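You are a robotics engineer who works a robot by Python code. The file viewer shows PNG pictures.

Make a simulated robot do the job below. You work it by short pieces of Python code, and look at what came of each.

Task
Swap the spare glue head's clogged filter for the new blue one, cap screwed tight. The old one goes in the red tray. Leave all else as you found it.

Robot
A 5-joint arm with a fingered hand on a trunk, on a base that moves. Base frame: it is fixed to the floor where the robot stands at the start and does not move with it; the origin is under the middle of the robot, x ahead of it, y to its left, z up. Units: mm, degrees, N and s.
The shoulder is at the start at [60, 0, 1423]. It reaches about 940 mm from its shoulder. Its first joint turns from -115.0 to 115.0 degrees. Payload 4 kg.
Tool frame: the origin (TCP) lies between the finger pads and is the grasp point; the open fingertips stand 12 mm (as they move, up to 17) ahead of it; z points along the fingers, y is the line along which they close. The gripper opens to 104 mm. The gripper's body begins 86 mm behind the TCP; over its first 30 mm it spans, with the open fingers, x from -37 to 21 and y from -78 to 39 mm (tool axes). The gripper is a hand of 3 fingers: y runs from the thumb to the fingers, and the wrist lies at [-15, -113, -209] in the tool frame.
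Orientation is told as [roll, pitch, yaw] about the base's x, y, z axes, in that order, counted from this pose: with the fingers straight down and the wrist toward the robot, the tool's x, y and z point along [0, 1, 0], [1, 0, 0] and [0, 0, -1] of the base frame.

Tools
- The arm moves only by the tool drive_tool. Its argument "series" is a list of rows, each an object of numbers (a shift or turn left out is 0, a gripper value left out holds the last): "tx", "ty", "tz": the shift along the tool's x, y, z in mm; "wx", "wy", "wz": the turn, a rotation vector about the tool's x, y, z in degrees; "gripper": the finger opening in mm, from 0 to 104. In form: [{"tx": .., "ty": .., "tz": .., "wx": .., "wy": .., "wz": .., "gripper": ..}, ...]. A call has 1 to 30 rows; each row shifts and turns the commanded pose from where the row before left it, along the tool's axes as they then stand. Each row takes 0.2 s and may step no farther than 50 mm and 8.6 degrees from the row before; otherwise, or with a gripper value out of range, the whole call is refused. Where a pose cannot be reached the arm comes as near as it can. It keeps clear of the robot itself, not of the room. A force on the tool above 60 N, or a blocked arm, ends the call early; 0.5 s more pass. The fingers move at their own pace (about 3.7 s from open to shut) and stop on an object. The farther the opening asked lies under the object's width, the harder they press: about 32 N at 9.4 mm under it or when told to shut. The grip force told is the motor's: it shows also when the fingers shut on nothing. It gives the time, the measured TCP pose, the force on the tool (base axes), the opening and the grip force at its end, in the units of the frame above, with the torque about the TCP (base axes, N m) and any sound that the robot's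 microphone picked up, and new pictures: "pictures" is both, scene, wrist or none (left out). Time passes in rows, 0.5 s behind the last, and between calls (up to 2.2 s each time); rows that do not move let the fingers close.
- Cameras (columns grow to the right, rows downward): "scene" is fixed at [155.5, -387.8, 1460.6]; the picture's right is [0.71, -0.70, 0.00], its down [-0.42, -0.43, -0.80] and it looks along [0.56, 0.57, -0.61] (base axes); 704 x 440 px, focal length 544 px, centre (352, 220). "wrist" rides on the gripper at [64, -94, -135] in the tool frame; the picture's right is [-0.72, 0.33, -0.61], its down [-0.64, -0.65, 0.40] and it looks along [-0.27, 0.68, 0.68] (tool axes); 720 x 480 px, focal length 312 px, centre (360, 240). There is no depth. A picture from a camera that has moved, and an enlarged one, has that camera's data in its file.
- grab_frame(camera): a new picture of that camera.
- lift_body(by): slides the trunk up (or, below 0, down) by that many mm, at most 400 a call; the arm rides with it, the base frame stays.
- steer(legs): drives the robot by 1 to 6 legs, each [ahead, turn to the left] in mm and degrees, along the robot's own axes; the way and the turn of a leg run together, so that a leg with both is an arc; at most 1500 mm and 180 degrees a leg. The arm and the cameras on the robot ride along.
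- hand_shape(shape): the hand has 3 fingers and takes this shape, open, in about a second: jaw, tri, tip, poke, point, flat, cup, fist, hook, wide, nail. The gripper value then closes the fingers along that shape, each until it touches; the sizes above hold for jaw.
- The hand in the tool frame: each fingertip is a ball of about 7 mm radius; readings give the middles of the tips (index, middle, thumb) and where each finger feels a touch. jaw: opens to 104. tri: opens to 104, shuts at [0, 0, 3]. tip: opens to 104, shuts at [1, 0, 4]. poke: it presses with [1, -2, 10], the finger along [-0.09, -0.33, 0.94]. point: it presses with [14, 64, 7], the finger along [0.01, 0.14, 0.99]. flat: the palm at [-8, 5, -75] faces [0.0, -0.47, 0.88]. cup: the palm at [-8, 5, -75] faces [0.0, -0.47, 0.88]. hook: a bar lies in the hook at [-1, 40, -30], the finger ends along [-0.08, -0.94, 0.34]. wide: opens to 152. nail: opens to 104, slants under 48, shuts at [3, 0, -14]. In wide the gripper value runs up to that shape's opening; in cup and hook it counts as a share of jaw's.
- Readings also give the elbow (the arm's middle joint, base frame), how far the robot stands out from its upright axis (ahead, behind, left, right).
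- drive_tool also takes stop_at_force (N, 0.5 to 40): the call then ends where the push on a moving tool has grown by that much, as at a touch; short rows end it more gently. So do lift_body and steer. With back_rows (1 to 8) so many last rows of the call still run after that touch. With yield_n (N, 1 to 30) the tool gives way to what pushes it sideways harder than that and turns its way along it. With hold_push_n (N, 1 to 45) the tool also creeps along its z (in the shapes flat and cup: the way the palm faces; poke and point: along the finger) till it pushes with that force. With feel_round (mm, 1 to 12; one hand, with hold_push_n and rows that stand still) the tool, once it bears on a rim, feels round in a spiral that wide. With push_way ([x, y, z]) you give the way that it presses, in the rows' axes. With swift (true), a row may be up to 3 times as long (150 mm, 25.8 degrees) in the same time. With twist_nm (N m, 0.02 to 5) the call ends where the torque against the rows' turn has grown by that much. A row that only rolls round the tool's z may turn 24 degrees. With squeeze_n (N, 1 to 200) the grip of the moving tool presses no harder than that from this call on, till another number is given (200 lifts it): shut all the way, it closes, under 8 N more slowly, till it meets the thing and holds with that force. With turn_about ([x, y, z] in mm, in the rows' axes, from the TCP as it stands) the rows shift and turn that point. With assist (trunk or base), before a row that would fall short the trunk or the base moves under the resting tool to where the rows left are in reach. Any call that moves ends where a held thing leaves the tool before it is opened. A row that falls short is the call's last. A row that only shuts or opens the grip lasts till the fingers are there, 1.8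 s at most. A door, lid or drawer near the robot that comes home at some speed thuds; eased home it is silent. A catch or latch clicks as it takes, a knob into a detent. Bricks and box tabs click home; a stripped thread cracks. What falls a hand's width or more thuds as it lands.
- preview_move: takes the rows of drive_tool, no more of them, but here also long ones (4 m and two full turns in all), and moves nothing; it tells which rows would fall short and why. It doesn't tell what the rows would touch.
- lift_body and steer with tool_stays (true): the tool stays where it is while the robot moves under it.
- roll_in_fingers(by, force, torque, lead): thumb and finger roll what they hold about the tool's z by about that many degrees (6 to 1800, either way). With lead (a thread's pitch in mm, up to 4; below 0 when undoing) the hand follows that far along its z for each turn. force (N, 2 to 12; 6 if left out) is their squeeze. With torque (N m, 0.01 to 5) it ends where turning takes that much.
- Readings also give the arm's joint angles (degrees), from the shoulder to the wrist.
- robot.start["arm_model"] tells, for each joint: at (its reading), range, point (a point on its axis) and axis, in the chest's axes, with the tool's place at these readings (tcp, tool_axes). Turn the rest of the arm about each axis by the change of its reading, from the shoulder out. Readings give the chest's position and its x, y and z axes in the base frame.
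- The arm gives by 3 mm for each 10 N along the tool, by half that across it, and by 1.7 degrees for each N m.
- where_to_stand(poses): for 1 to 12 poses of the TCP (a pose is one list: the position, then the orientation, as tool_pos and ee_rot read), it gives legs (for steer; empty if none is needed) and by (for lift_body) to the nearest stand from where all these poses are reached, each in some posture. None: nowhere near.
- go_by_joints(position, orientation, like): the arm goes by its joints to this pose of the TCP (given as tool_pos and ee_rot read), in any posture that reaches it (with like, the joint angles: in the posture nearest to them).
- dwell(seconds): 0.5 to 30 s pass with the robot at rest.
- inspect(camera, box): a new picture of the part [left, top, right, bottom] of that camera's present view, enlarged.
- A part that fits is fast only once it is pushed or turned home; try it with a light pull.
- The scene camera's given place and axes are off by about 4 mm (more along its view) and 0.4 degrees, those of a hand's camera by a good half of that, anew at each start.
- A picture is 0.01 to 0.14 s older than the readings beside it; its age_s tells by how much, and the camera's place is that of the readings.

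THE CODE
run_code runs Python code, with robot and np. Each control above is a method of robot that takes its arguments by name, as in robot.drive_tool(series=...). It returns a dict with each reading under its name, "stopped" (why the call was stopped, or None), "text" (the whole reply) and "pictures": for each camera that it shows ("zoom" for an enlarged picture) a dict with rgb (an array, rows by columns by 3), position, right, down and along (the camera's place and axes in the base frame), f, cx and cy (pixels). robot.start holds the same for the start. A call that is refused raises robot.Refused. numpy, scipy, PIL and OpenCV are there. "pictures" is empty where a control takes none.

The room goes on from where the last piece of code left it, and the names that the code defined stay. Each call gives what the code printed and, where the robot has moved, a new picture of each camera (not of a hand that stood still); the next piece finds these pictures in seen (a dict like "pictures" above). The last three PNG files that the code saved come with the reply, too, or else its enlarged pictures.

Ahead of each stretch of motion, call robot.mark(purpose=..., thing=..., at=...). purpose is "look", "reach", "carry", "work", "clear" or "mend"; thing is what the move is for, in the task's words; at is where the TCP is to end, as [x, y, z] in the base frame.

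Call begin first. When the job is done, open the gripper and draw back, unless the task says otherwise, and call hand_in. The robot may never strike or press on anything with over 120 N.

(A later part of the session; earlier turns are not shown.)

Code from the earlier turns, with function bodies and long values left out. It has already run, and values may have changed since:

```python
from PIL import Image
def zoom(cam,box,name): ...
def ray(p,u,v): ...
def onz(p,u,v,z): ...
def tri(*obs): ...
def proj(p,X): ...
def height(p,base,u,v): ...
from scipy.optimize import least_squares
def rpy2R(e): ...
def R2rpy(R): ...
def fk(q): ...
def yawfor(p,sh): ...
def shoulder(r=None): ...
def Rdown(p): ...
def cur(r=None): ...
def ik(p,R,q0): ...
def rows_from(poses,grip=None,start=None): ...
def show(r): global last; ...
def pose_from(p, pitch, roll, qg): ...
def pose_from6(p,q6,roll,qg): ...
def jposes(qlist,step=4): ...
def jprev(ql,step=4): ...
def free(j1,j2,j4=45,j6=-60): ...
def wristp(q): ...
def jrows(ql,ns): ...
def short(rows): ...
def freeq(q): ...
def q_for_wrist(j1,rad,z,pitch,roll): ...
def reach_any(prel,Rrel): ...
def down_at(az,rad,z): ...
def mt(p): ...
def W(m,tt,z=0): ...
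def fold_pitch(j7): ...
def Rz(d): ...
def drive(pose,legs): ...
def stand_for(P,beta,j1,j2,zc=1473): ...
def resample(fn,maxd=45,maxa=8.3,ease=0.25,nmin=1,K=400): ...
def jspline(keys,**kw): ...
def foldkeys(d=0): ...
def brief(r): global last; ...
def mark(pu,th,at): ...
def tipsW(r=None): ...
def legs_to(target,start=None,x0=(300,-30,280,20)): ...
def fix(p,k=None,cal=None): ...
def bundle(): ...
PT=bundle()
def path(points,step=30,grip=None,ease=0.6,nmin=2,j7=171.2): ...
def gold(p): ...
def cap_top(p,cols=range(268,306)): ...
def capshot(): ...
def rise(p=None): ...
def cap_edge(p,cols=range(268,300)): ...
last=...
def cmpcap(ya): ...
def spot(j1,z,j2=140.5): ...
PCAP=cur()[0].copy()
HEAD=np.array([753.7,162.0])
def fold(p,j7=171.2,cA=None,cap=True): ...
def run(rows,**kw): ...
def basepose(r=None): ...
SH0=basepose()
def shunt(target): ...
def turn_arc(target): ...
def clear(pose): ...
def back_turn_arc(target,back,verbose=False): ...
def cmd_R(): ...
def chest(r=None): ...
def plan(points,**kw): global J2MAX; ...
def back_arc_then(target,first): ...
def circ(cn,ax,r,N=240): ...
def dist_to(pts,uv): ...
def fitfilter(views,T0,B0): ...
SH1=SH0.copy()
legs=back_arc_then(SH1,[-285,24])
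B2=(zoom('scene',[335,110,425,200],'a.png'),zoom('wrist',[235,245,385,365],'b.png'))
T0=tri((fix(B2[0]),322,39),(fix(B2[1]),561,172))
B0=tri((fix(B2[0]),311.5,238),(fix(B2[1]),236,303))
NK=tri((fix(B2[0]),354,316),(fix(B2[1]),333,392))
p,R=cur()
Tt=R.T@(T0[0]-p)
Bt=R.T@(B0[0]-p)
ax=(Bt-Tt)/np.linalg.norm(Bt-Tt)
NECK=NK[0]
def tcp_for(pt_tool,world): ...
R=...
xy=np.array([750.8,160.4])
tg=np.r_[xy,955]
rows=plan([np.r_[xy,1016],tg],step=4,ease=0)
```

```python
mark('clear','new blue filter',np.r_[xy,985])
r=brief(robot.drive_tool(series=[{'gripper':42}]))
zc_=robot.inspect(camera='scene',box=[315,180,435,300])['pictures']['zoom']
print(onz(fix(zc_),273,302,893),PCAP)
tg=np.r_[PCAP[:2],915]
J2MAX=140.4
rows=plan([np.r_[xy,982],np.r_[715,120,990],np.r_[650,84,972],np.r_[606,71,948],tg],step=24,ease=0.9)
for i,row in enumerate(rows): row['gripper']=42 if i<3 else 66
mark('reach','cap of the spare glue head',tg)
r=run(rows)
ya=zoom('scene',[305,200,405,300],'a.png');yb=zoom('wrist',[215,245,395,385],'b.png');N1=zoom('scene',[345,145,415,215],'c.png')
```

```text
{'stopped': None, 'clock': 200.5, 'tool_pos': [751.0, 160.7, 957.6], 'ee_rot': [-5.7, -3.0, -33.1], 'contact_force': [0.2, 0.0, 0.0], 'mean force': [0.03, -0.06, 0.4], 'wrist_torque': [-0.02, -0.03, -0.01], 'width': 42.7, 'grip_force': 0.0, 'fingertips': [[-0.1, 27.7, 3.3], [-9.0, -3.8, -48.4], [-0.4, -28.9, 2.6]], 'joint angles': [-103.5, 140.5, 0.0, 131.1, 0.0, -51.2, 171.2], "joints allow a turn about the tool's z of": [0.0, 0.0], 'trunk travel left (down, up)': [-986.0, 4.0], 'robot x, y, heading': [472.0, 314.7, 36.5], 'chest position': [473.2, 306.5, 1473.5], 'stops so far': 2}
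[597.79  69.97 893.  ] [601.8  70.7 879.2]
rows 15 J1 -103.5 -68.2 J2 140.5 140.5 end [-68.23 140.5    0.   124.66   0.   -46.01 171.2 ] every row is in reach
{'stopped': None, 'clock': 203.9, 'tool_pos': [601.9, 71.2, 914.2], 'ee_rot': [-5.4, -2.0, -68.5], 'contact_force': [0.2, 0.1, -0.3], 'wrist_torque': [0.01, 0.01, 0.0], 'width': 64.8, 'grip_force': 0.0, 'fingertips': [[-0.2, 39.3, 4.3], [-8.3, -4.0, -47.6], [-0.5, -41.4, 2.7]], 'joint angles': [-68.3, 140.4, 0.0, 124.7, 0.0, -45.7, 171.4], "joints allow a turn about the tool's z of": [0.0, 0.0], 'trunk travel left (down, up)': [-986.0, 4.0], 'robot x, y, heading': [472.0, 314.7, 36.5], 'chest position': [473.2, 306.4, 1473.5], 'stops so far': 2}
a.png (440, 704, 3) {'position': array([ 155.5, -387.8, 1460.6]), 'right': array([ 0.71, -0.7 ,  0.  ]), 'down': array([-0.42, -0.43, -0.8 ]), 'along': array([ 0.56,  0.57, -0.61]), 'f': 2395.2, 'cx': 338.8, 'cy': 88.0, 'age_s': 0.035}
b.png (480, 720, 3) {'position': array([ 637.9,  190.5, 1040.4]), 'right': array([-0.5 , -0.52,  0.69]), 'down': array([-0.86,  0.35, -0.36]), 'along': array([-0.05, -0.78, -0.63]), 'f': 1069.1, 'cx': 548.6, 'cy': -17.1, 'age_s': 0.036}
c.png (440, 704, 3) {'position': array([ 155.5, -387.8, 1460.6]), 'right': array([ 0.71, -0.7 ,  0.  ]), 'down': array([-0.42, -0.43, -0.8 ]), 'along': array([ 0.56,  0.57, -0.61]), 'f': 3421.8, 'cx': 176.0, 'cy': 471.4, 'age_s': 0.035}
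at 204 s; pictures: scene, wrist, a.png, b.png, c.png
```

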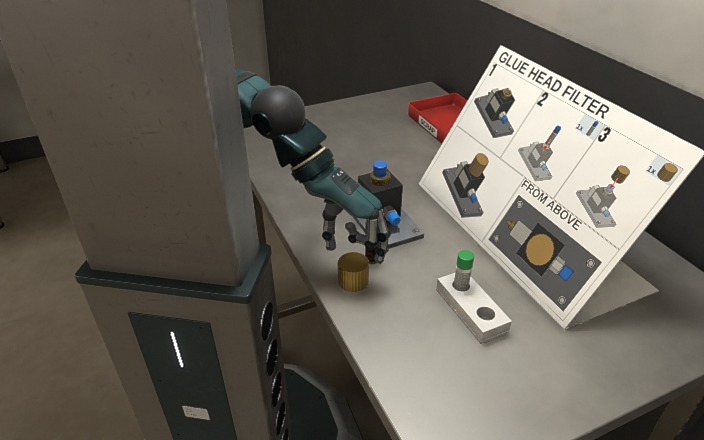

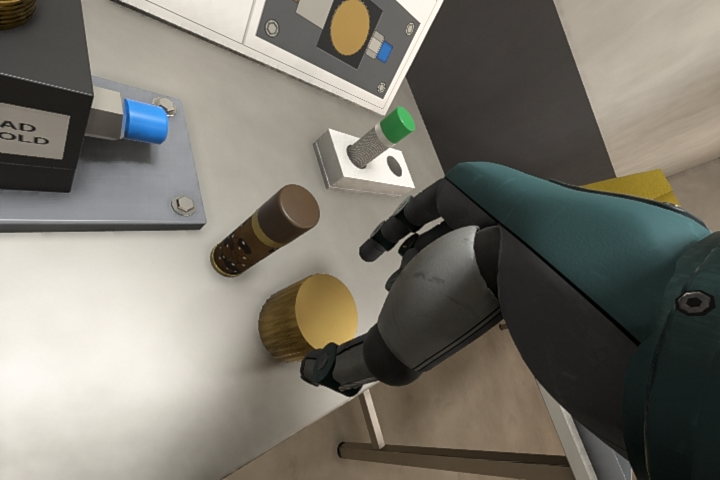

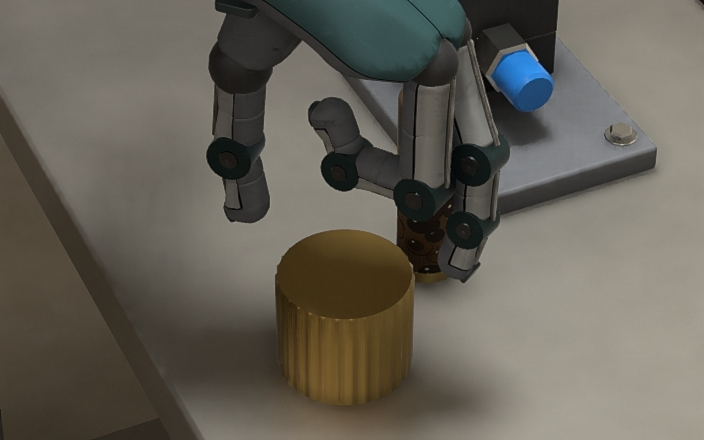

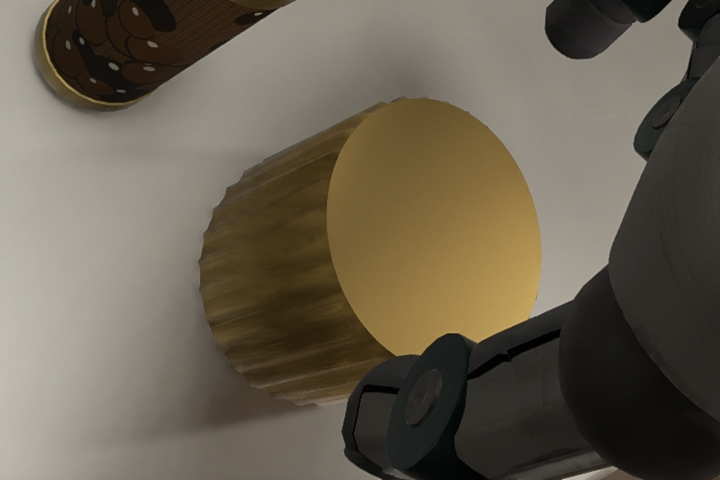

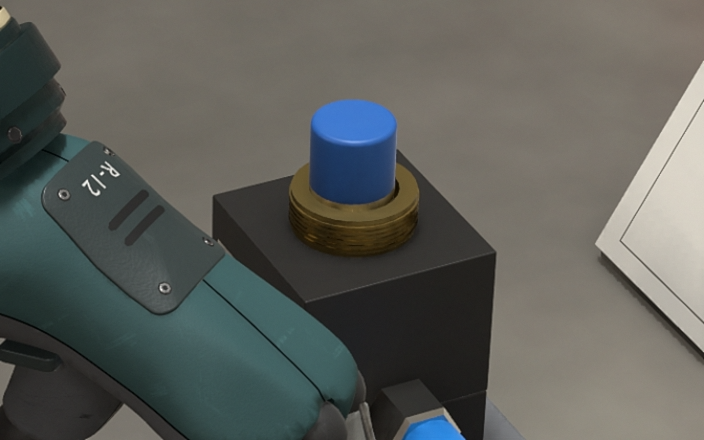

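```python
W7=seen['wrist']
cc=tri((fix(ya),345,274),(fix(yb),435,231));print(cc)
tg=np.r_[cc[0][:2]+[0.3,0.8],879.5]
rows=plan([np.r_[tg[:2],900],tg],step=12,ease=0.9);print(R2rpy(fold(tg)[1]))
mark('reach','cap of the spare glue head',tg)
r=run(rows)
r=brief(robot.drive_tool(series=[{'gripper':0}],squeeze_n=12))
assert r['grip_force']>8
RC2=last;xy=cur()[0][:2]
tg=np.r_[753.2,161.4,1003]
rows=plan([np.r_[xy+[-2,0],930],np.r_[612,73,972],np.r_[660,90,1002],np.r_[720,127,1009],tg],step=22,ease=0.9)
mark('carry','cap of the spare glue head',tg)
r=run(rows)
ya=zoom('scene',[325,110,445,210],'a.png');yb=zoom('wrist',[235,225,435,385],'b.png')
```

```text
(array([598.55,  70.44, 892.51]), [np.float64(0.2833811367191749), np.float64(0.2833811367191285)])
rows 5 J1 -68.1 -67.7 J2 140.5 140.5 end [-67.69 140.5    0.   117.99   0.   -36.77 171.2 ] every row is in reach
[ -5.86  -4.36 -68.92]
{'stopped': None, 'clock': 205.2, 'tool_pos': [598.7, 70.4, 880.3], 'ee_rot': [-6.2, -4.3, -68.4], 'contact_force': [-0.3, -0.1, -0.6], 'wrist_torque': [-0.03, -0.04, 0.01], 'width': 64.8, 'grip_force': 0.0, 'fingertips': [[-0.2, 39.3, 4.3], [-8.3, -4.0, -47.6], [-0.5, -41.4, 2.7]], 'joint angles': [-67.7, 140.6, 0.0, 118.0, 0.0, -36.7, 170.8], "joints allow a turn about the tool's z of": [0.0, 0.0], 'trunk travel left (down, up)': [-986.0, 4.0], 'robot x, y, heading': [472.0, 314.7, 36.5], 'chest position': [473.2, 306.3, 1473.5], 'stops so far': 2}
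{'stopped': None, 'clock': 206.9, 'tool_pos': [598.5, 70.4, 880.5], 'ee_rot': [-6.2, -4.3, -68.5], 'contact_force': [1.3, -0.9, -0.5], 'mean force': [-0.05, -0.2, 0.27], 'wrist_torque': [0.07, 0.02, -0.01], 'width': 43.4, 'grip_force': 11.8, 'fingertips': [[0.9, 27.9, 4.0], [-8.8, -3.4, -53.1], [-0.7, -31.1, 2.2]], 'touch': [[2.0, 23.3, 3.2], None, [0.5, -25.8, 3.4]], 'joint angles': [-67.7, 140.6, 0.0, 118.0, 0.0, -36.8, 170.8], "joints allow a turn about the tool's z of": [0.0, 0.0], 'trunk travel left (down, up)': [-986.0, 4.0], 'robot x, y, heading': [472.0, 314.7, 36.5], 'chest position': [473.1, 306.4, 1473.5], 'stops so far': 2}
rows 18 J1 -103.9 -67.2 J2 140.5 140.5 end [-103.88  140.5     0.    138.42    0.    -58.33  171.2 ] every row is in reach
{'stopped': None, 'clock': 211.0, 'tool_pos': [752.5, 161.8, 1003.1], 'ee_rot': [-5.8, -3.2, -32.8], 'contact_force': [-1.1, -0.3, -1.7], 'wrist_torque': [0.01, 0.01, 0.0], 'width': 42.4, 'grip_force': 11.8, 'fingertips': [[-0.6, 26.6, 3.8], [-8.8, -3.1, -59.1], [-0.7, -31.1, 2.2]], 'touch': [[1.4, 22.8, 2.1], None, [1.3, -26.0, 3.2]], 'joint angles': [-103.7, 140.3, 0.0, 138.4, 0.0, -58.2, 171.1], "joints allow a turn about the tool's z of": [0.0, 0.0], 'trunk travel left (down, up)': [-986.0, 4.0], 'robot x, y, heading': [472.0, 314.7, 36.5], 'chest position': [473.4, 306.3, 1473.5], 'stops so far': 2}
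a.png (440, 704, 3) {'position': array([ 155.5, -387.8, 1460.6]), 'right': array([ 0.71, -0.7 ,  0.  ]), 'down': array([-0.42, -0.43, -0.8 ]), 'along': array([ 0.56,  0.57, -0.61]), 'f': 2395.2, 'cx': 206.8, 'cy': 484.0, 'age_s': 0.035}
b.png (480, 720, 3) {'position': array([ 708.6,  280.7, 1125.4]), 'right': array([-0.11, -0.71,  0.7 ]), 'down': array([-0.9 , -0.23, -0.37]), 'along': array([ 0.42, -0.67, -0.61]), 'f': 935.5, 'cx': 435.0, 'cy': 45.0, 'age_s': 0.037}
at 211 s; pictures: scene, wrist, a.png, b.png
```

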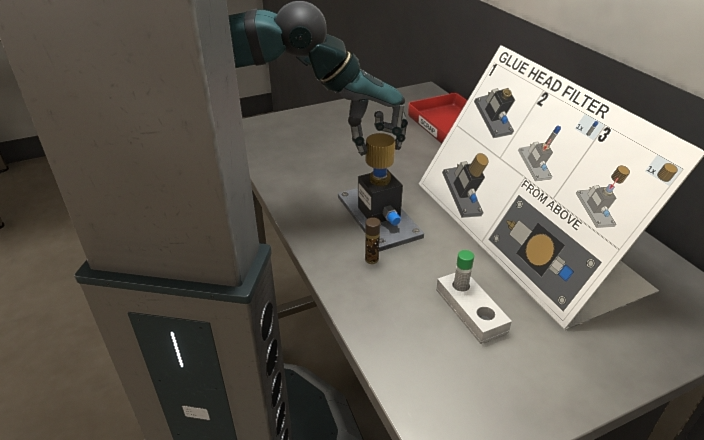

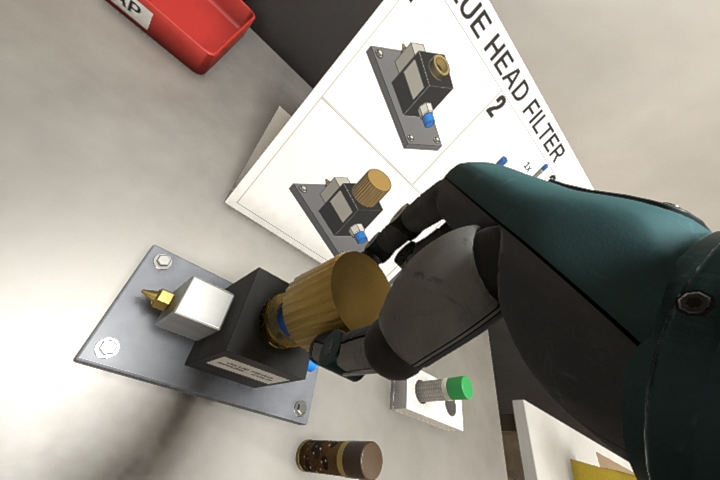

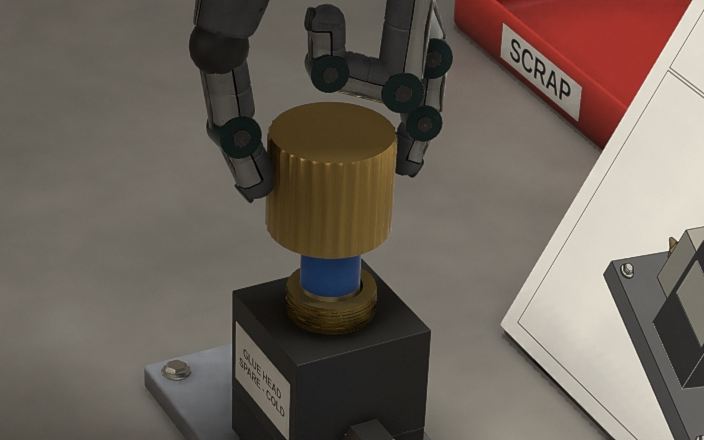

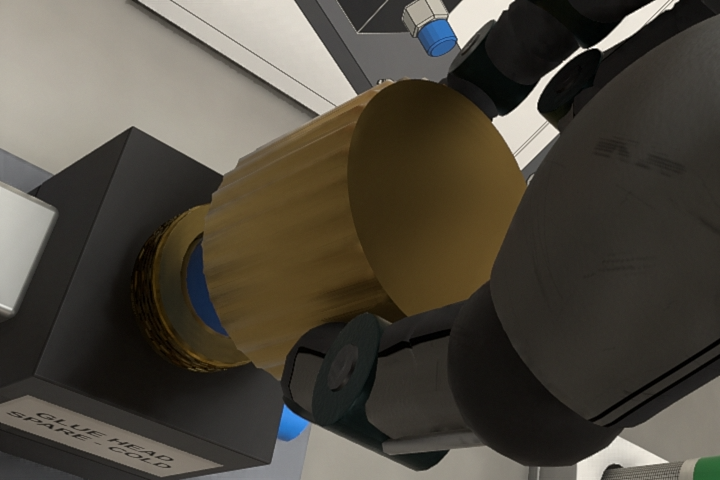

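```python
def fitcap(views,T0):
    def res(x):
        T,B=x[:3],x[3:6];out=[(np.linalg.norm(T-B)-41.2)/.5,(x[6]-24)/.3,(x[7]-24.4)/.3]
        for p,tp,bp in views:
            p=fix(p);ct=proj(p,circ(T,T-B,x[6]));cb=proj(p,circ(B,T-B,x[7]))
            out+=[dist_to(ct,np.array(u))/1.5 for u in tp]+[dist_to(cb,np.array(u))/1.5 for u in bp]
        return out
    s=least_squares(res,np.r_[T0,T0-[0,0,41],24,24.4]);print('rms',np.sqrt(np.mean(s.fun**2)),s.x[6:]);return s.x[:3],s.x[3:6]
T,B=fitcap([(ya,[(267,133),(397,133),(332,102),(332,163)],[(266,226),(393,227),(329,258)]),
 (yb,[(348,170),(415,80),(490,118),(525,180),(400,305),(365,105),(365,250)],[(202,245),(218,315),(235,342),(212,195),(237,165)])],np.r_[NECK[:2],1015])
print(T,B,NECK,cur()[0])
import cv2
for p,nm in ((ya,'a.png'),(yb,'b.png')):
    im=np.ascontiguousarray(np.array(p['rgb']).astype('uint8'))
    for z,rr in ((T[2],24),(B[2],24.4),(NECK[2],17.3)):
        for u in proj(fix(p),circ(np.r_[NECK[:2],z],np.array([0,0,1.]),rr,60)): cv2.circle(im,(int(round(u[0])),int(round(u[1]))),1,(0,255,255),-1)
    Image.fromarray(im).save(nm)
```

```text
rms 0.9281208278389019 [24.05 24.53]
[ 750.99  159.93 1015.35] [750.41 160.41 974.14] [753.05 160.56 944.76] [ 752.5  161.8 1003.1]
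at 211 s; pictures: a.png, b.png
```

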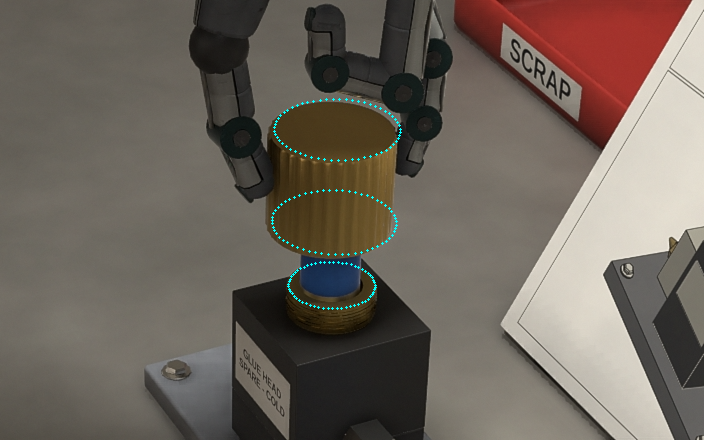

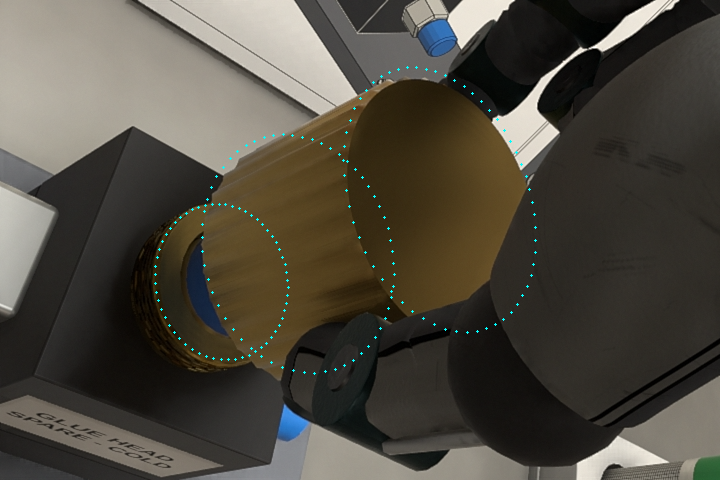

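```python
xy=np.array([754.7,161.9])
rows=plan([np.r_[xy,992],np.r_[xy,964]],step=3.5,ease=0)
mark('carry','cap of the spare glue head',np.r_[xy,967.5])
r=run(rows,stop_at_force=3.5)
ya=capshot();print('rise',rise(ya));cmpcap(ya);yb=zoom('wrist',[235,225,435,385],'b.png')
```

```text
rows 12 J1 -104.1 -103.9 J2 140.4 140.4 end [-104.06  140.4     0.    132.01    0.    -51.51  171.2 ] every row is in reach
{'stopped': "stopped in row 11: the force on the tool changed by as much as was asked; the commanded pose now lies on the row's line, as far along as the tool got", 'clock': 213.7, 'tool_pos': [756.8, 160.3, 974.5], 'ee_rot': [-5.5, -3.5, -32.7], 'contact_force': [0.2, -0.8, -1.4], 'wrist_torque': [-0.01, 0.01, 0.03], 'width': 42.3, 'grip_force': 11.5, 'fingertips': [[-0.6, 26.6, 3.8], [-8.8, -3.1, -59.1], [-0.7, -31.1, 2.2]], 'touch': [[0.8, 22.9, 3.1], None, [1.2, -26.0, 3.0]], 'joint angles': [-104.1, 140.8, 0.0, 133.6, 0.0, -53.6, 171.5], "joints allow a turn about the tool's z of": [0.0, 0.0], 'trunk travel left (down, up)': [-986.0, 4.0], 'robot x, y, heading': [472.0, 314.7, 36.5], 'chest position': [473.2, 306.5, 1473.5], 'stops so far': 2, 'stopped in row 11': "the force on the tool changed by as much as was asked; the commanded pose now lies on the row's line, as far along as the tool got"}
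Traceback (most recent call last):
  File "code65", line 6, in <module>
    ya=capshot();print('rise',rise(ya));cmpcap(ya);yb=zoom('wrist',[235,225,435,385],'b.png')
                              ~~~~^^^^
  File "code38", line 20, in rise
    p=p or capshot();return np.median(cap_edge(CAP0)-cap_edge(p))/PXMM
                                                     ~~~~~~~~^^^
  File "code41", line 8, in cap_edge
    i=np.where(col>th)[0].max();out.append(j-9+i+(col[i]-th)/(col[i]-col[i+1]))
                                                                     ~~~^^^^^
IndexError: index 19 is out of bounds for axis 0 with size 19
at 214 s; pictures: scene, wrist, 4090_zoom.png
```

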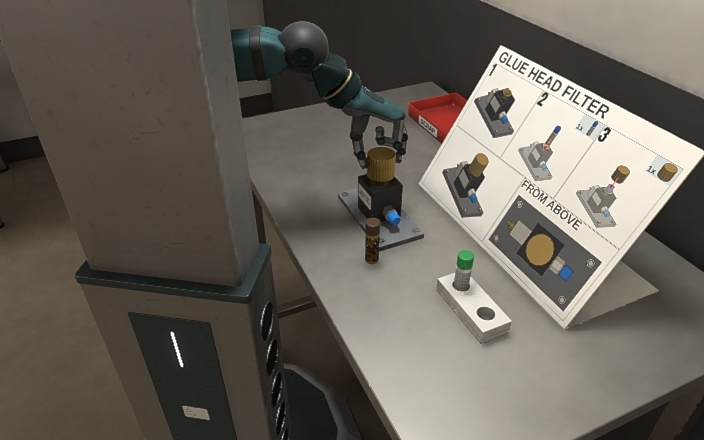

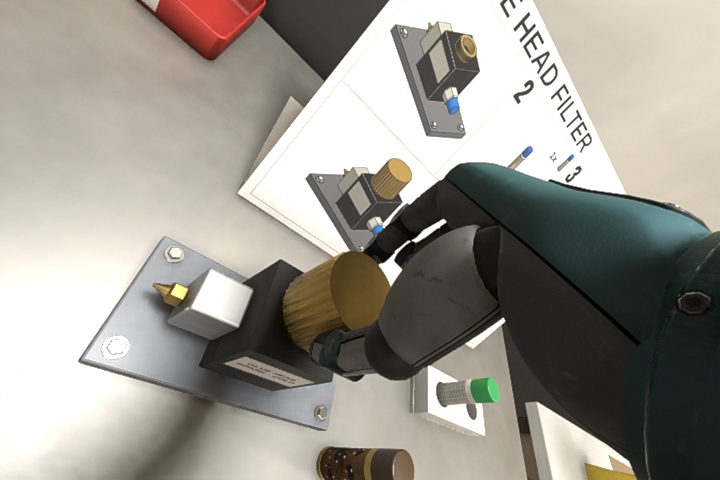

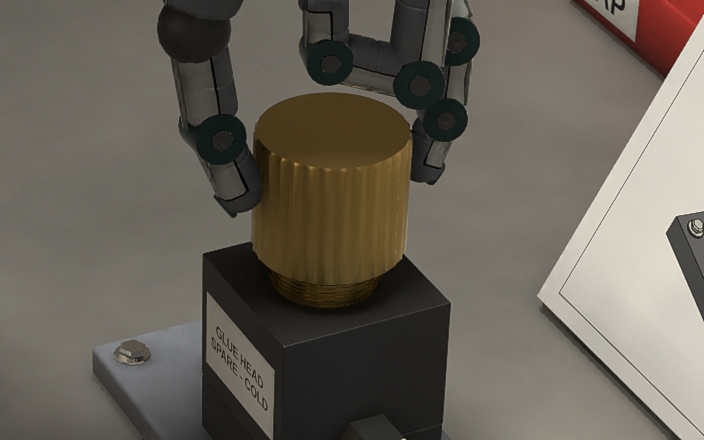

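```python
ya=zoom('scene',[345,135,425,205],'a.png');yb=zoom('wrist',[255,235,405,375],'b.png')
pc,Rcmd=cmd_R();print(pc,R2rpy(Rcmd))
for p,nm in ((ya,'a.png'),(yb,'b.png')):
    im=np.ascontiguousarray(np.clip(np.array(p['rgb'])*1.5,0,255).astype('uint8'))
    for z,rr in ((986.3,24),(945,24.5)):
        for u in proj(fix(p),circ(np.r_[NECK[:2],z],np.array([0,0,1.]),rr,60)): cv2.circle(im,(int(round(u[0])),int(round(u[1]))),1,(0,255,255),-1)
    u=proj(fix(p),PT['body']);cv2.circle(im,(int(round(u[0])),int(round(u[1]))),2,(255,0,0),-1)
    Image.fromarray(im).save(nm)
```

```text
a.png (440, 704, 3) {'position': array([ 155.5, -387.8, 1460.6]), 'right': array([ 0.71, -0.7 ,  0.  ]), 'down': array([-0.42, -0.43, -0.8 ]), 'along': array([ 0.56,  0.57, -0.61]), 'f': 3421.8, 'cx': 144.6, 'cy': 534.3, 'age_s': 0.045}
b.png (480, 720, 3) {'position': array([ 711.9,  280.3, 1095.9]), 'right': array([-0.12, -0.7 ,  0.7 ]), 'down': array([-0.9 , -0.23, -0.38]), 'along': array([ 0.43, -0.67, -0.61]), 'f': 1069.1, 'cx': 462.9, 'cy': 17.1, 'age_s': 0.014}
[756.39 161.58 973.81] [ -5.62  -3.67 -32.77]
at 214 s; pictures: scene, wrist, a.png, b.png
```

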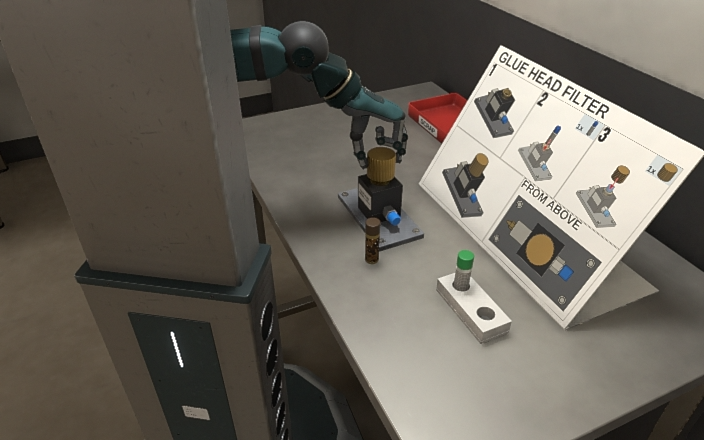

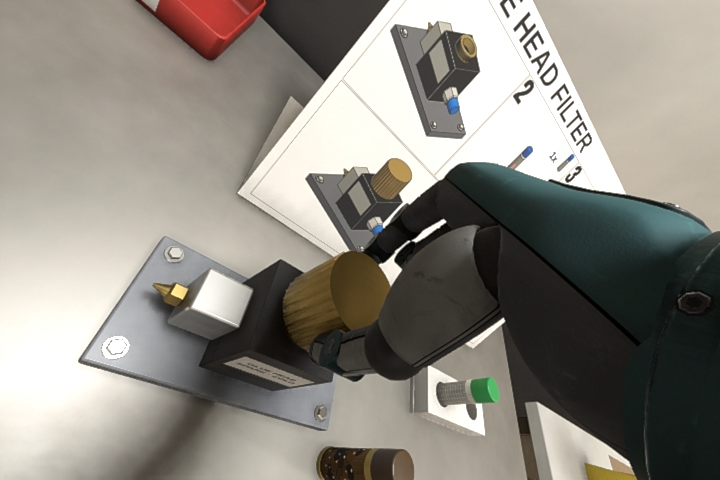

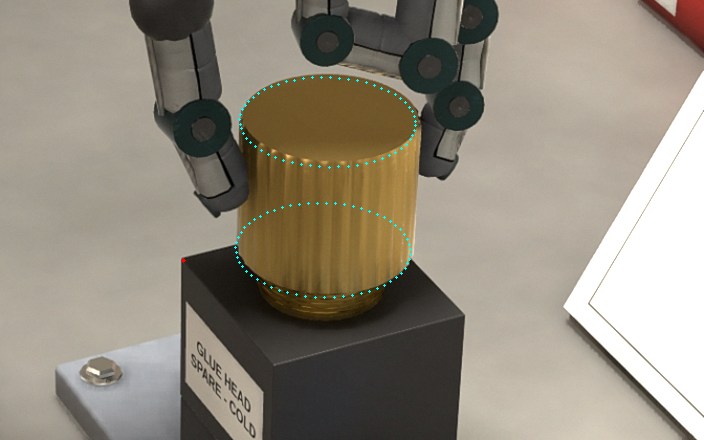

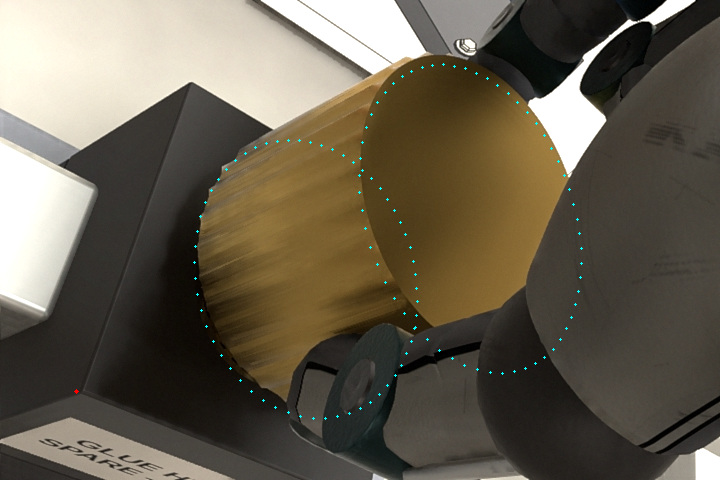

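```python
def relrows(ds):
    R=cur()[1];return [dict(zip(('tx','ty','tz'),[float(round(v,3)) for v in R.T@np.array(d,float)])) for d in ds]
rows=relrows([[-0.8,0.1,0.2],[-0.7,0.1,0]]+[[0,0,-1.5]]*6)
mark('carry','cap of the spare glue head',[755,161.3,967.5])
r=run(rows,stop_at_force=4)
ya=capshot();cmpcap(ya)
try: print('rise',rise(ya))
except Exception as e: print(e)
```

```text
{'stopped': "stopped in row 7: the force on the tool changed by as much as was asked; the commanded pose now lies on the row's line, as far along as the tool got", 'clock': 215.6, 'tool_pos': [754.2, 161.2, 969.1], 'ee_rot': [-5.6, -3.5, -32.9], 'contact_force': [-0.6, -2.0, -4.2], 'wrist_torque': [-0.01, -0.01, -0.01], 'width': 42.0, 'grip_force': 12.1, 'fingertips': [[-0.6, 26.6, 3.8], [-8.8, -3.1, -59.1], [-0.5, -31.3, 2.6]], 'touch': [[0.6, 23.1, 4.5], None, [0.2, -26.4, 3.5]], 'joint angles': [-104.0, 140.5, 0.0, 132.9, 0.0, -52.5, 171.4], "joints allow a turn about the tool's z of": [0.0, 0.0], 'trunk travel left (down, up)': [-986.0, 4.0], 'robot x, y, heading': [472.0, 314.7, 36.5], 'chest position': [473.1, 306.1, 1473.5], 'stops so far': 2, 'stopped in row 7': "the force on the tool changed by as much as was asked; the commanded pose now lies on the row's line, as far along as the tool got"}
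rise 5.9287044825605255
at 216 s; pictures: scene, wrist, a.png
```

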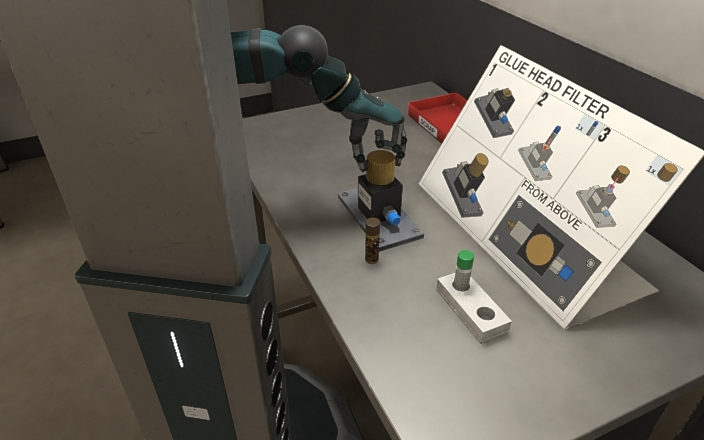

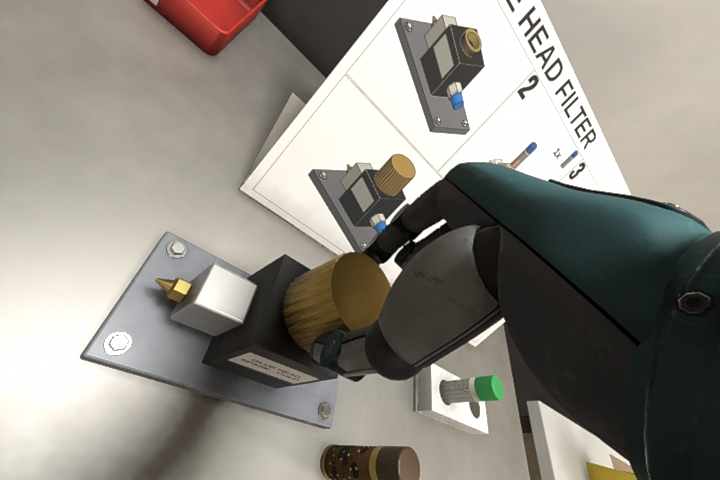

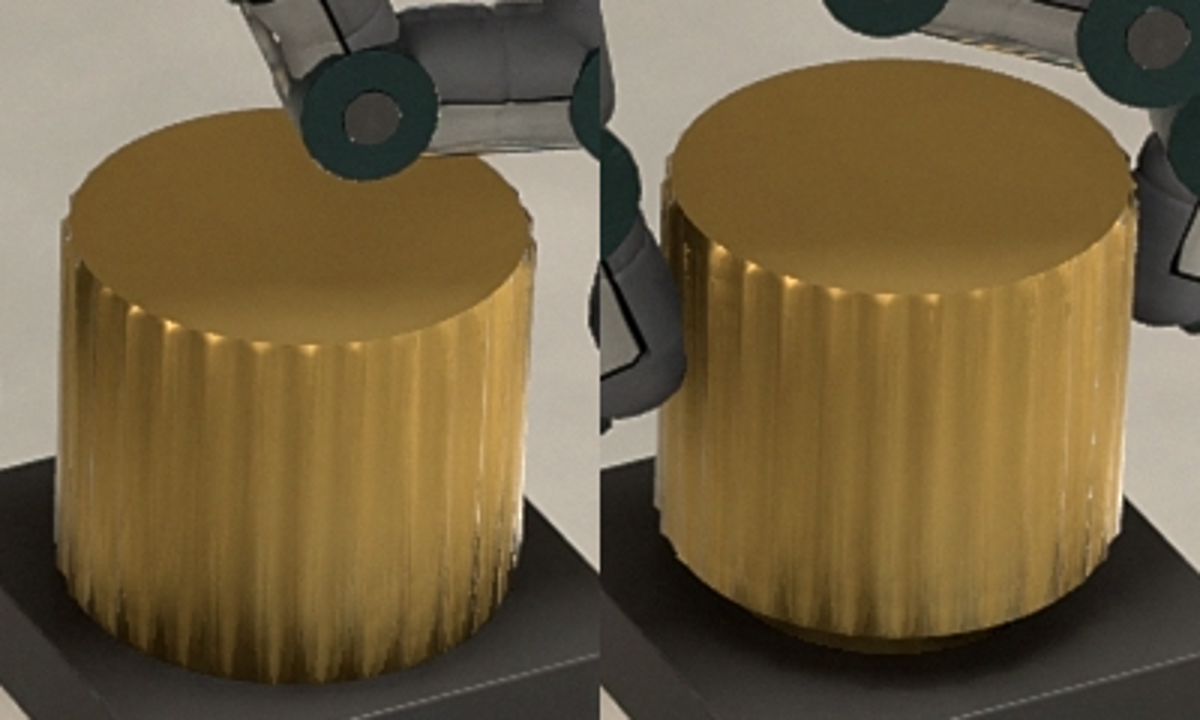

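```python
mark('work','cap of the spare glue head',[753.8,161.6,962])
r=brief(robot.roll_in_fingers(by=300,force=8,torque=0.2))
ya=capshot();cmpcap(ya);print('rise',rise(ya))
```

```text
{'stopped': None, 'clock': 236.1, 'tool_pos': [753.8, 161.5, 968.1], 'ee_rot': [-5.6, -3.4, -32.8], 'contact_force': [-1.3, 0.5, -0.1], 'wrist_torque': [-0.01, 0.02, 0.0], 'width': 49.3, 'grip_force': 0.1, 'fingertips': [[5.4, 31.2, 4.6], [-8.6, -3.2, -50.9], [-6.9, -34.2, 4.8]], 'joint angles': [-104.0, 140.4, 0.0, 133.0, 0.0, -52.5, 171.4], 'trunk travel left (down, up)': [-986.0, 4.0], 'robot x, y, heading': [472.0, 314.7, 36.5], 'chest position': [473.2, 306.5, 1473.5], 'stops so far': 2, 'fingers rolled': 299.0, 'strokes': 10}
rise 4.282094442828289
at 236 s; pictures: scene, wrist, a.png
```

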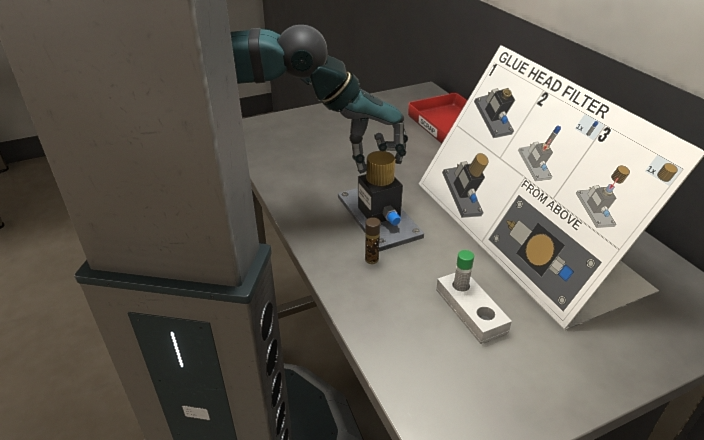

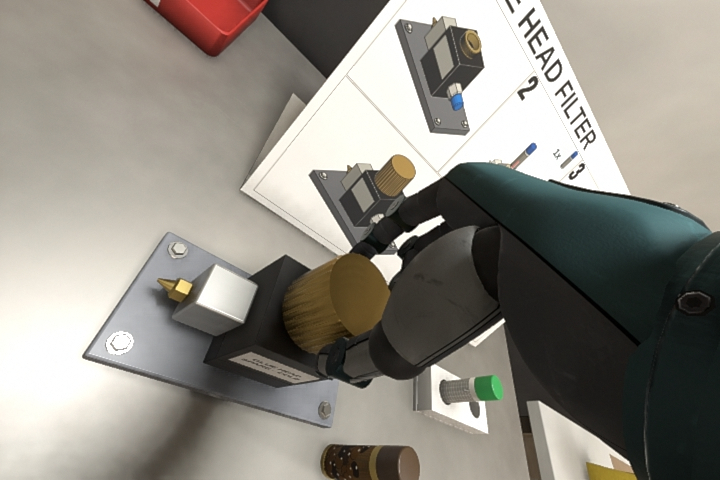

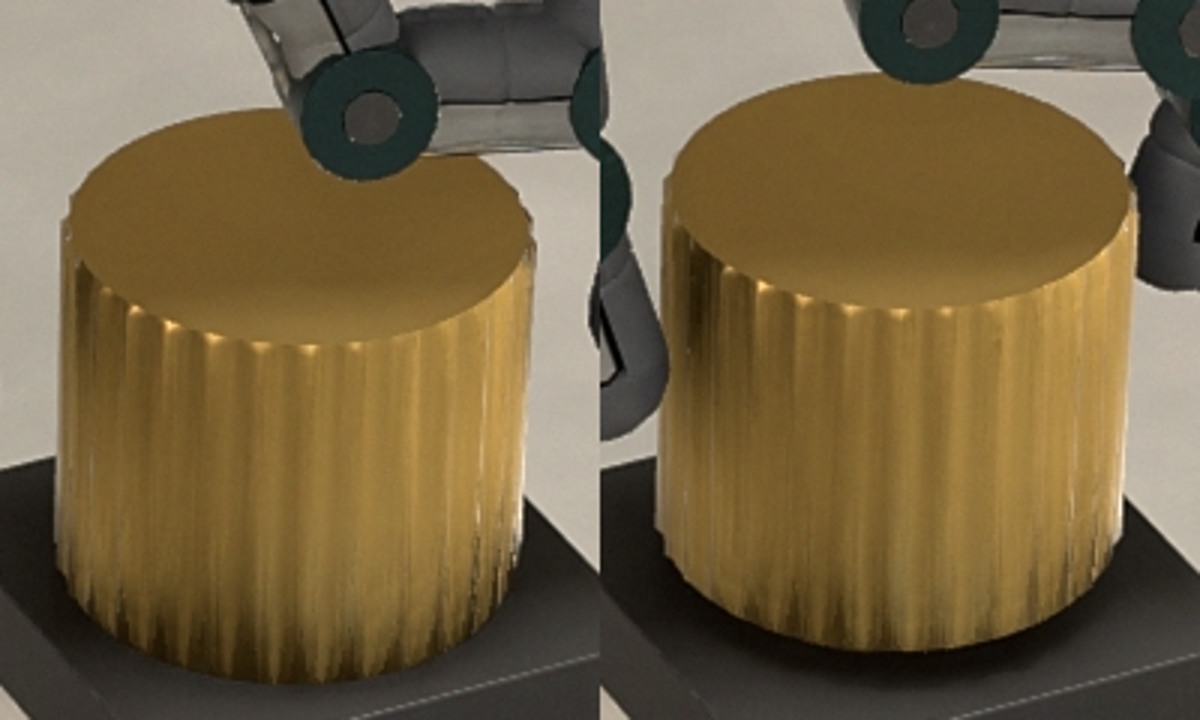

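```python
tg=np.r_[753.6,161.8,961]
rows=plan([tg],nmin=2)
r=run(rows)
for i in range(2):
    r=brief(robot.roll_in_fingers(by=350,force=8,torque=0.25))
    ya=capshot();h=rise(ya);print('rise',h)
    if r['stopped']: break
cmpcap(ya)
```

```text
rows 2 J1 -104.0 -104.0 J2 140.5 140.5 end [-104.    140.5     0.    131.76    0.    -51.58  171.2 ] every row is in reach
{'stopped': None, 'clock': 236.9, 'tool_pos': [753.6, 162.7, 961.5], 'ee_rot': [-5.6, -3.4, -32.8], 'contact_force': [1.1, -0.7, -0.1], 'wrist_torque': [0.01, -0.01, 0.03], 'width': 53.0, 'grip_force': 0.1, 'fingertips': [[0.8, 33.5, 4.1], [-8.8, -3.5, -47.3], [0.7, -34.0, 3.0]], 'joint angles': [-104.0, 140.5, 0.0, 131.8, 0.0, -51.4, 171.4], "joints allow a turn about the tool's z of": [0.0, 0.0], 'trunk travel left (down, up)': [-986.0, 4.0], 'robot x, y, heading': [472.0, 314.7, 36.5], 'chest position': [473.2, 306.5, 1473.5], 'stops so far': 2}
{'stopped': None, 'clock': 261.7, 'tool_pos': [753.6, 162.7, 961.7], 'ee_rot': [-5.6, -3.4, -32.8], 'contact_force': [0.0, -0.2, 0.2], 'mean force': [0.12, -0.36, 0.02], 'wrist_torque': [0.01, 0.0, -0.01], 'width': 49.2, 'grip_force': 0.1, 'fingertips': [[5.8, 31.9, 3.5], [-9.0, -3.5, -50.9], [-7.2, -32.6, 3.5]], 'joint angles': [-104.0, 140.5, 0.0, 131.9, 0.0, -51.5, 171.4], 'trunk travel left (down, up)': [-986.0, 4.0], 'robot x, y, heading': [472.0, 314.7, 36.5], 'chest position': [473.2, 306.5, 1473.5], 'stops so far': 2, 'fingers rolled': 350.0, 'strokes': 11}
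rise 2.348437448907011
{'stopped': None, 'clock': 286.1, 'tool_pos': [753.7, 162.8, 961.7], 'ee_rot': [-5.6, -3.4, -32.8], 'contact_force': [-0.2, 0.4, -0.6], 'mean force': [-1.13, -0.07, -0.16], 'wrist_torque': [0.01, -0.02, 0.01], 'width': 42.8, 'grip_force': 0.0, 'fingertips': [[11.1, 31.1, 4.5], [-9.1, -4.1, -51.1], [-11.7, -30.5, 2.8]], 'joint angles': [-104.0, 140.5, 0.0, 131.9, 0.0, -51.5, 171.4], 'trunk travel left (down, up)': [-986.0, 4.0], 'robot x, y, heading': [472.0, 314.7, 36.5], 'chest position': [473.2, 306.5, 1473.5], 'stops so far': 2, 'fingers rolled': 351.0, 'strokes': 11}
rise 0.4351640062024265
at 286 s; pictures: scene, wrist, a.png
```

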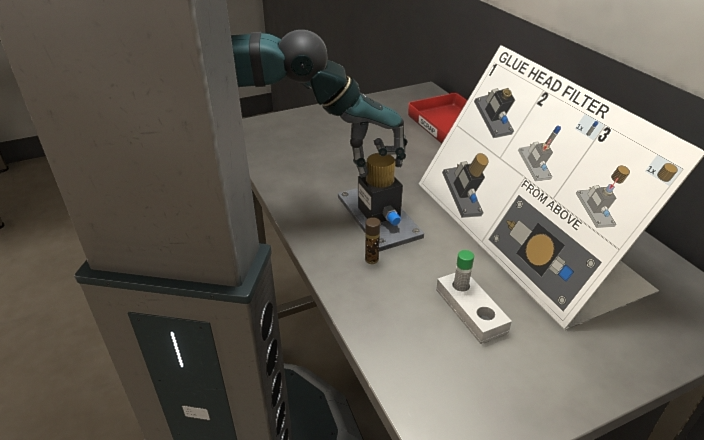

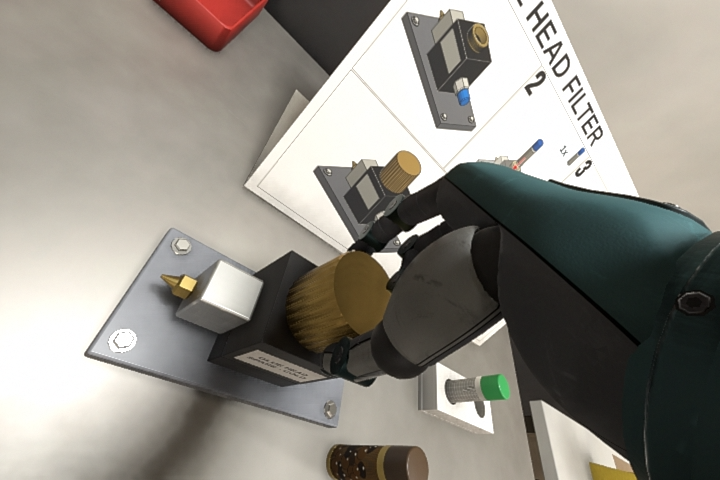

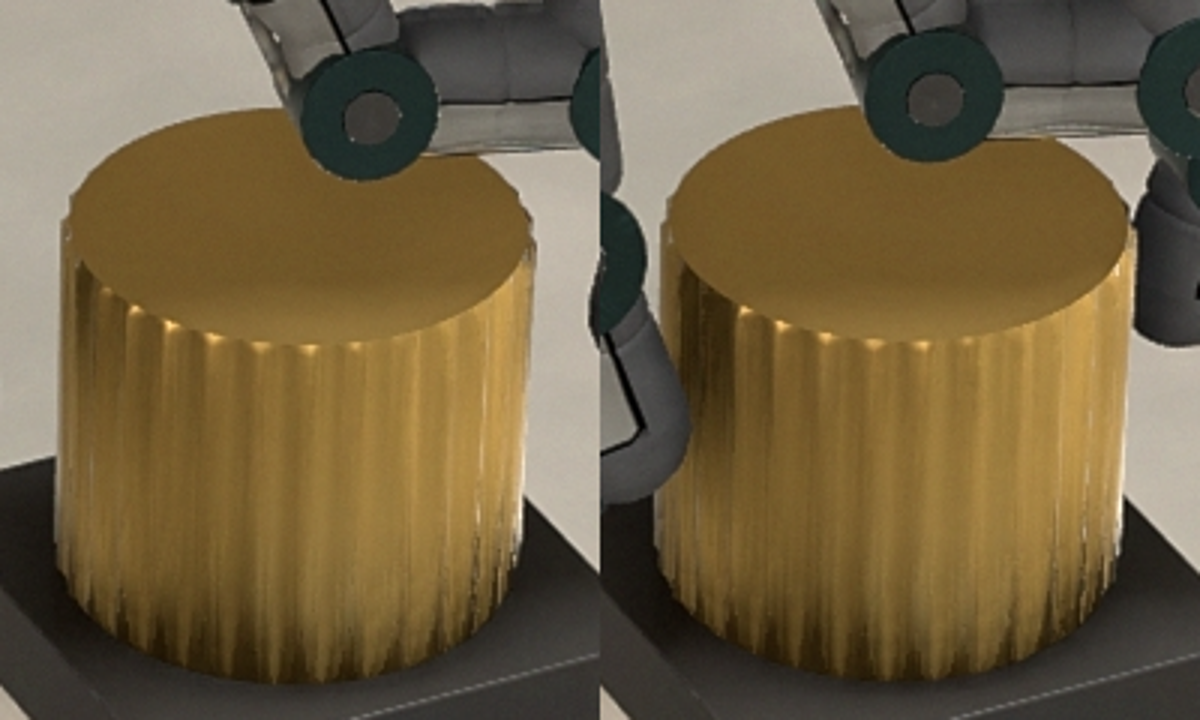

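```python
r=show(robot.roll_in_fingers(by=150,force=12,torque=0.35))
ya=capshot();h=rise(ya);print('rise',h);cmpcap(ya)
```

```text
clock: 326.0
tool_pos: [758.7, 169.2, 962.2]
ee_rot: [-7.0, -2.9, -29.1]
contact_force: [-0.1, -0.2, 0.5]
wrist_torque: [0.0, 0.01, -0.01]
width: 65.8
grip_force: 0.1
shape: tip
fingertips: [[-0.3, 38.8, 4.4], [-8.6, -4.1, -46.9], [0.6, -40.1, 2.9]]
joint angles: [-105.9, 140.7, 0.0, 131.9, 0.0, -52.3, 169.3]
elbow: [375.4, 453.3, 1187.8]
trunk travel left (down, up): [-986.0, 4.0]
robot x, y, heading: [472.0, 314.7, 36.5]
stands out: [286.0, 286.0, 326.0, 329.0]
chest position: [473.2, 306.4, 1473.5]
chest axes: [[0.8053, 0.5929, 0.0], [-0.5929, 0.8053, -0.0001], [-0.0001, 0.0, 1.0]]
stops so far: 2
fingers rolled: 123.0
strokes: 4
stopped: it turns too hard, or the strokes slip, at about 0.07 N m
rise 0.001232727835850586
at 326 s; pictures: scene, wrist, a.png
```

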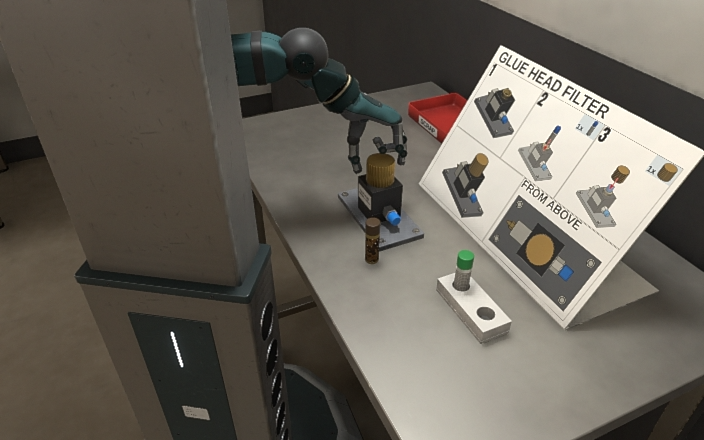

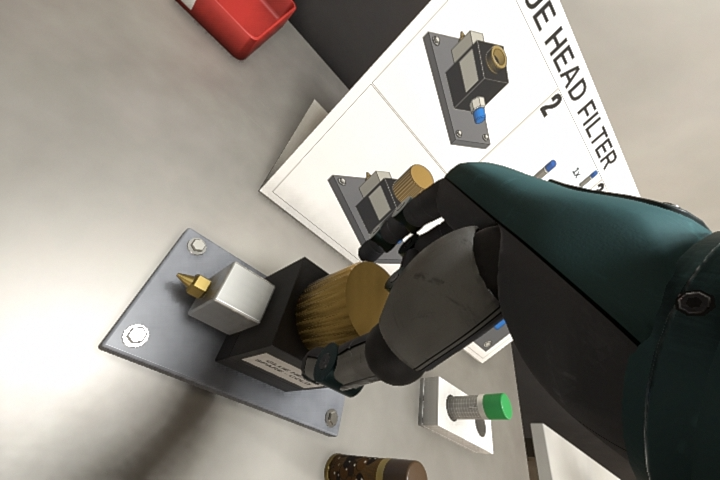

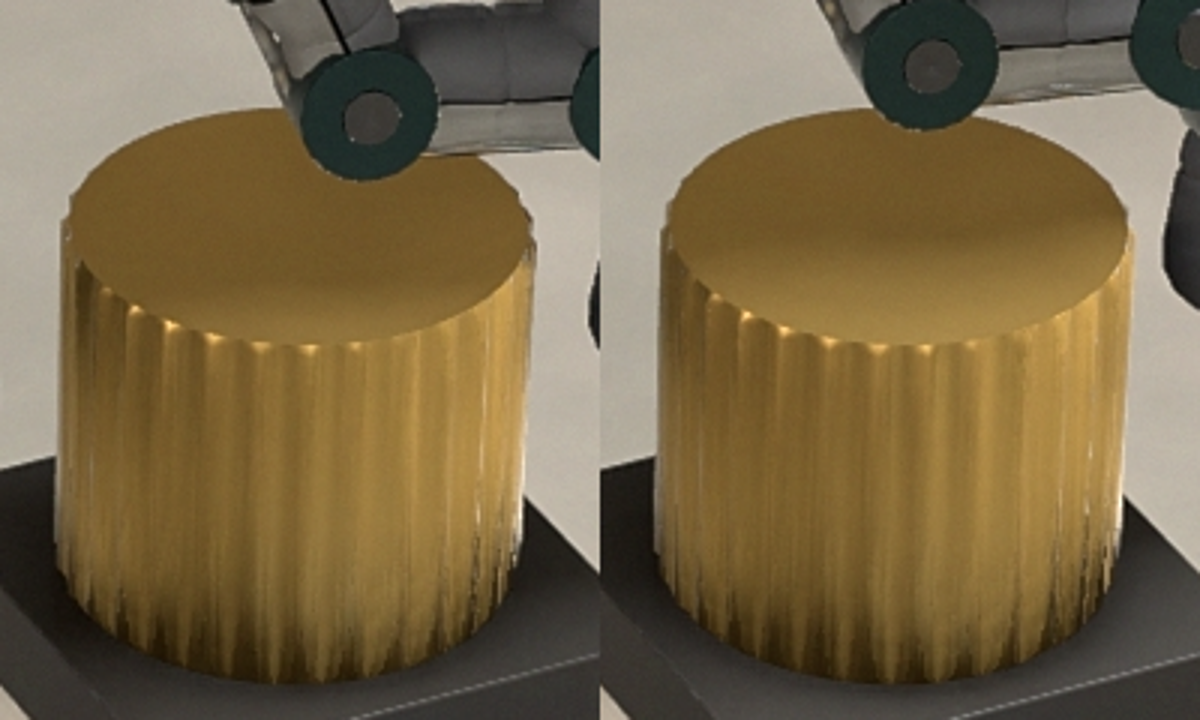

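```python
CAP1=ya
print([round(rise(),3) for i in range(4)])
J2MAX=140.5
PIN=np.array([753.5,161.7,958.0]);pt=np.array([0.3,-0.3,3.5])
def twistpose(j7):
    x=PIN.copy()
    for i in range(6):
        pp,R,q=fold(x,j7);x=x+(PIN-(pp+R@pt))
    return pp,R,q
for j7 in (171.3,165,160,155,150,145):
    pp,R,q=twistpose(j7);print(j7,pp,R2rpy(R),q)
```

```text
[np.float64(-0.001), np.float64(0.003), np.float64(0.005), np.float64(-0.0)]
171.3 [753.61 161.69 961.52] [ -5.67  -3.29 -32.78] [-103.91  140.5     0.    131.74    0.    -51.61  171.3 ]
165 [753.75 161.91 961.51] [ -9.76  -2.81 -26.93] [-104.77  140.5     0.    131.75    0.    -51.43  165.  ]
160 [753.85 162.09 961.49] [-12.95  -2.1  -22.32] [-105.46  140.5     0.    131.76    0.    -51.37  160.  ]
155 [753.93 162.28 961.45] [-16.07  -1.09 -17.76] [-106.16  140.5     0.    131.76    0.    -51.37  155.  ]
150 [753.99 162.47 961.4 ] [-19.17  -0.01 -13.26] [-106.85  140.36    0.    131.75    0.    -51.08  150.  ]
145 [753.96 162.72 961.34] [-22.86  -0.01  -8.85] [-107.53  139.23    0.    131.63    0.    -48.25  145.  ]
at 326 s; pictures: 4123_zoom.png, 4124_zoom.png, 4125_zoom.png
```

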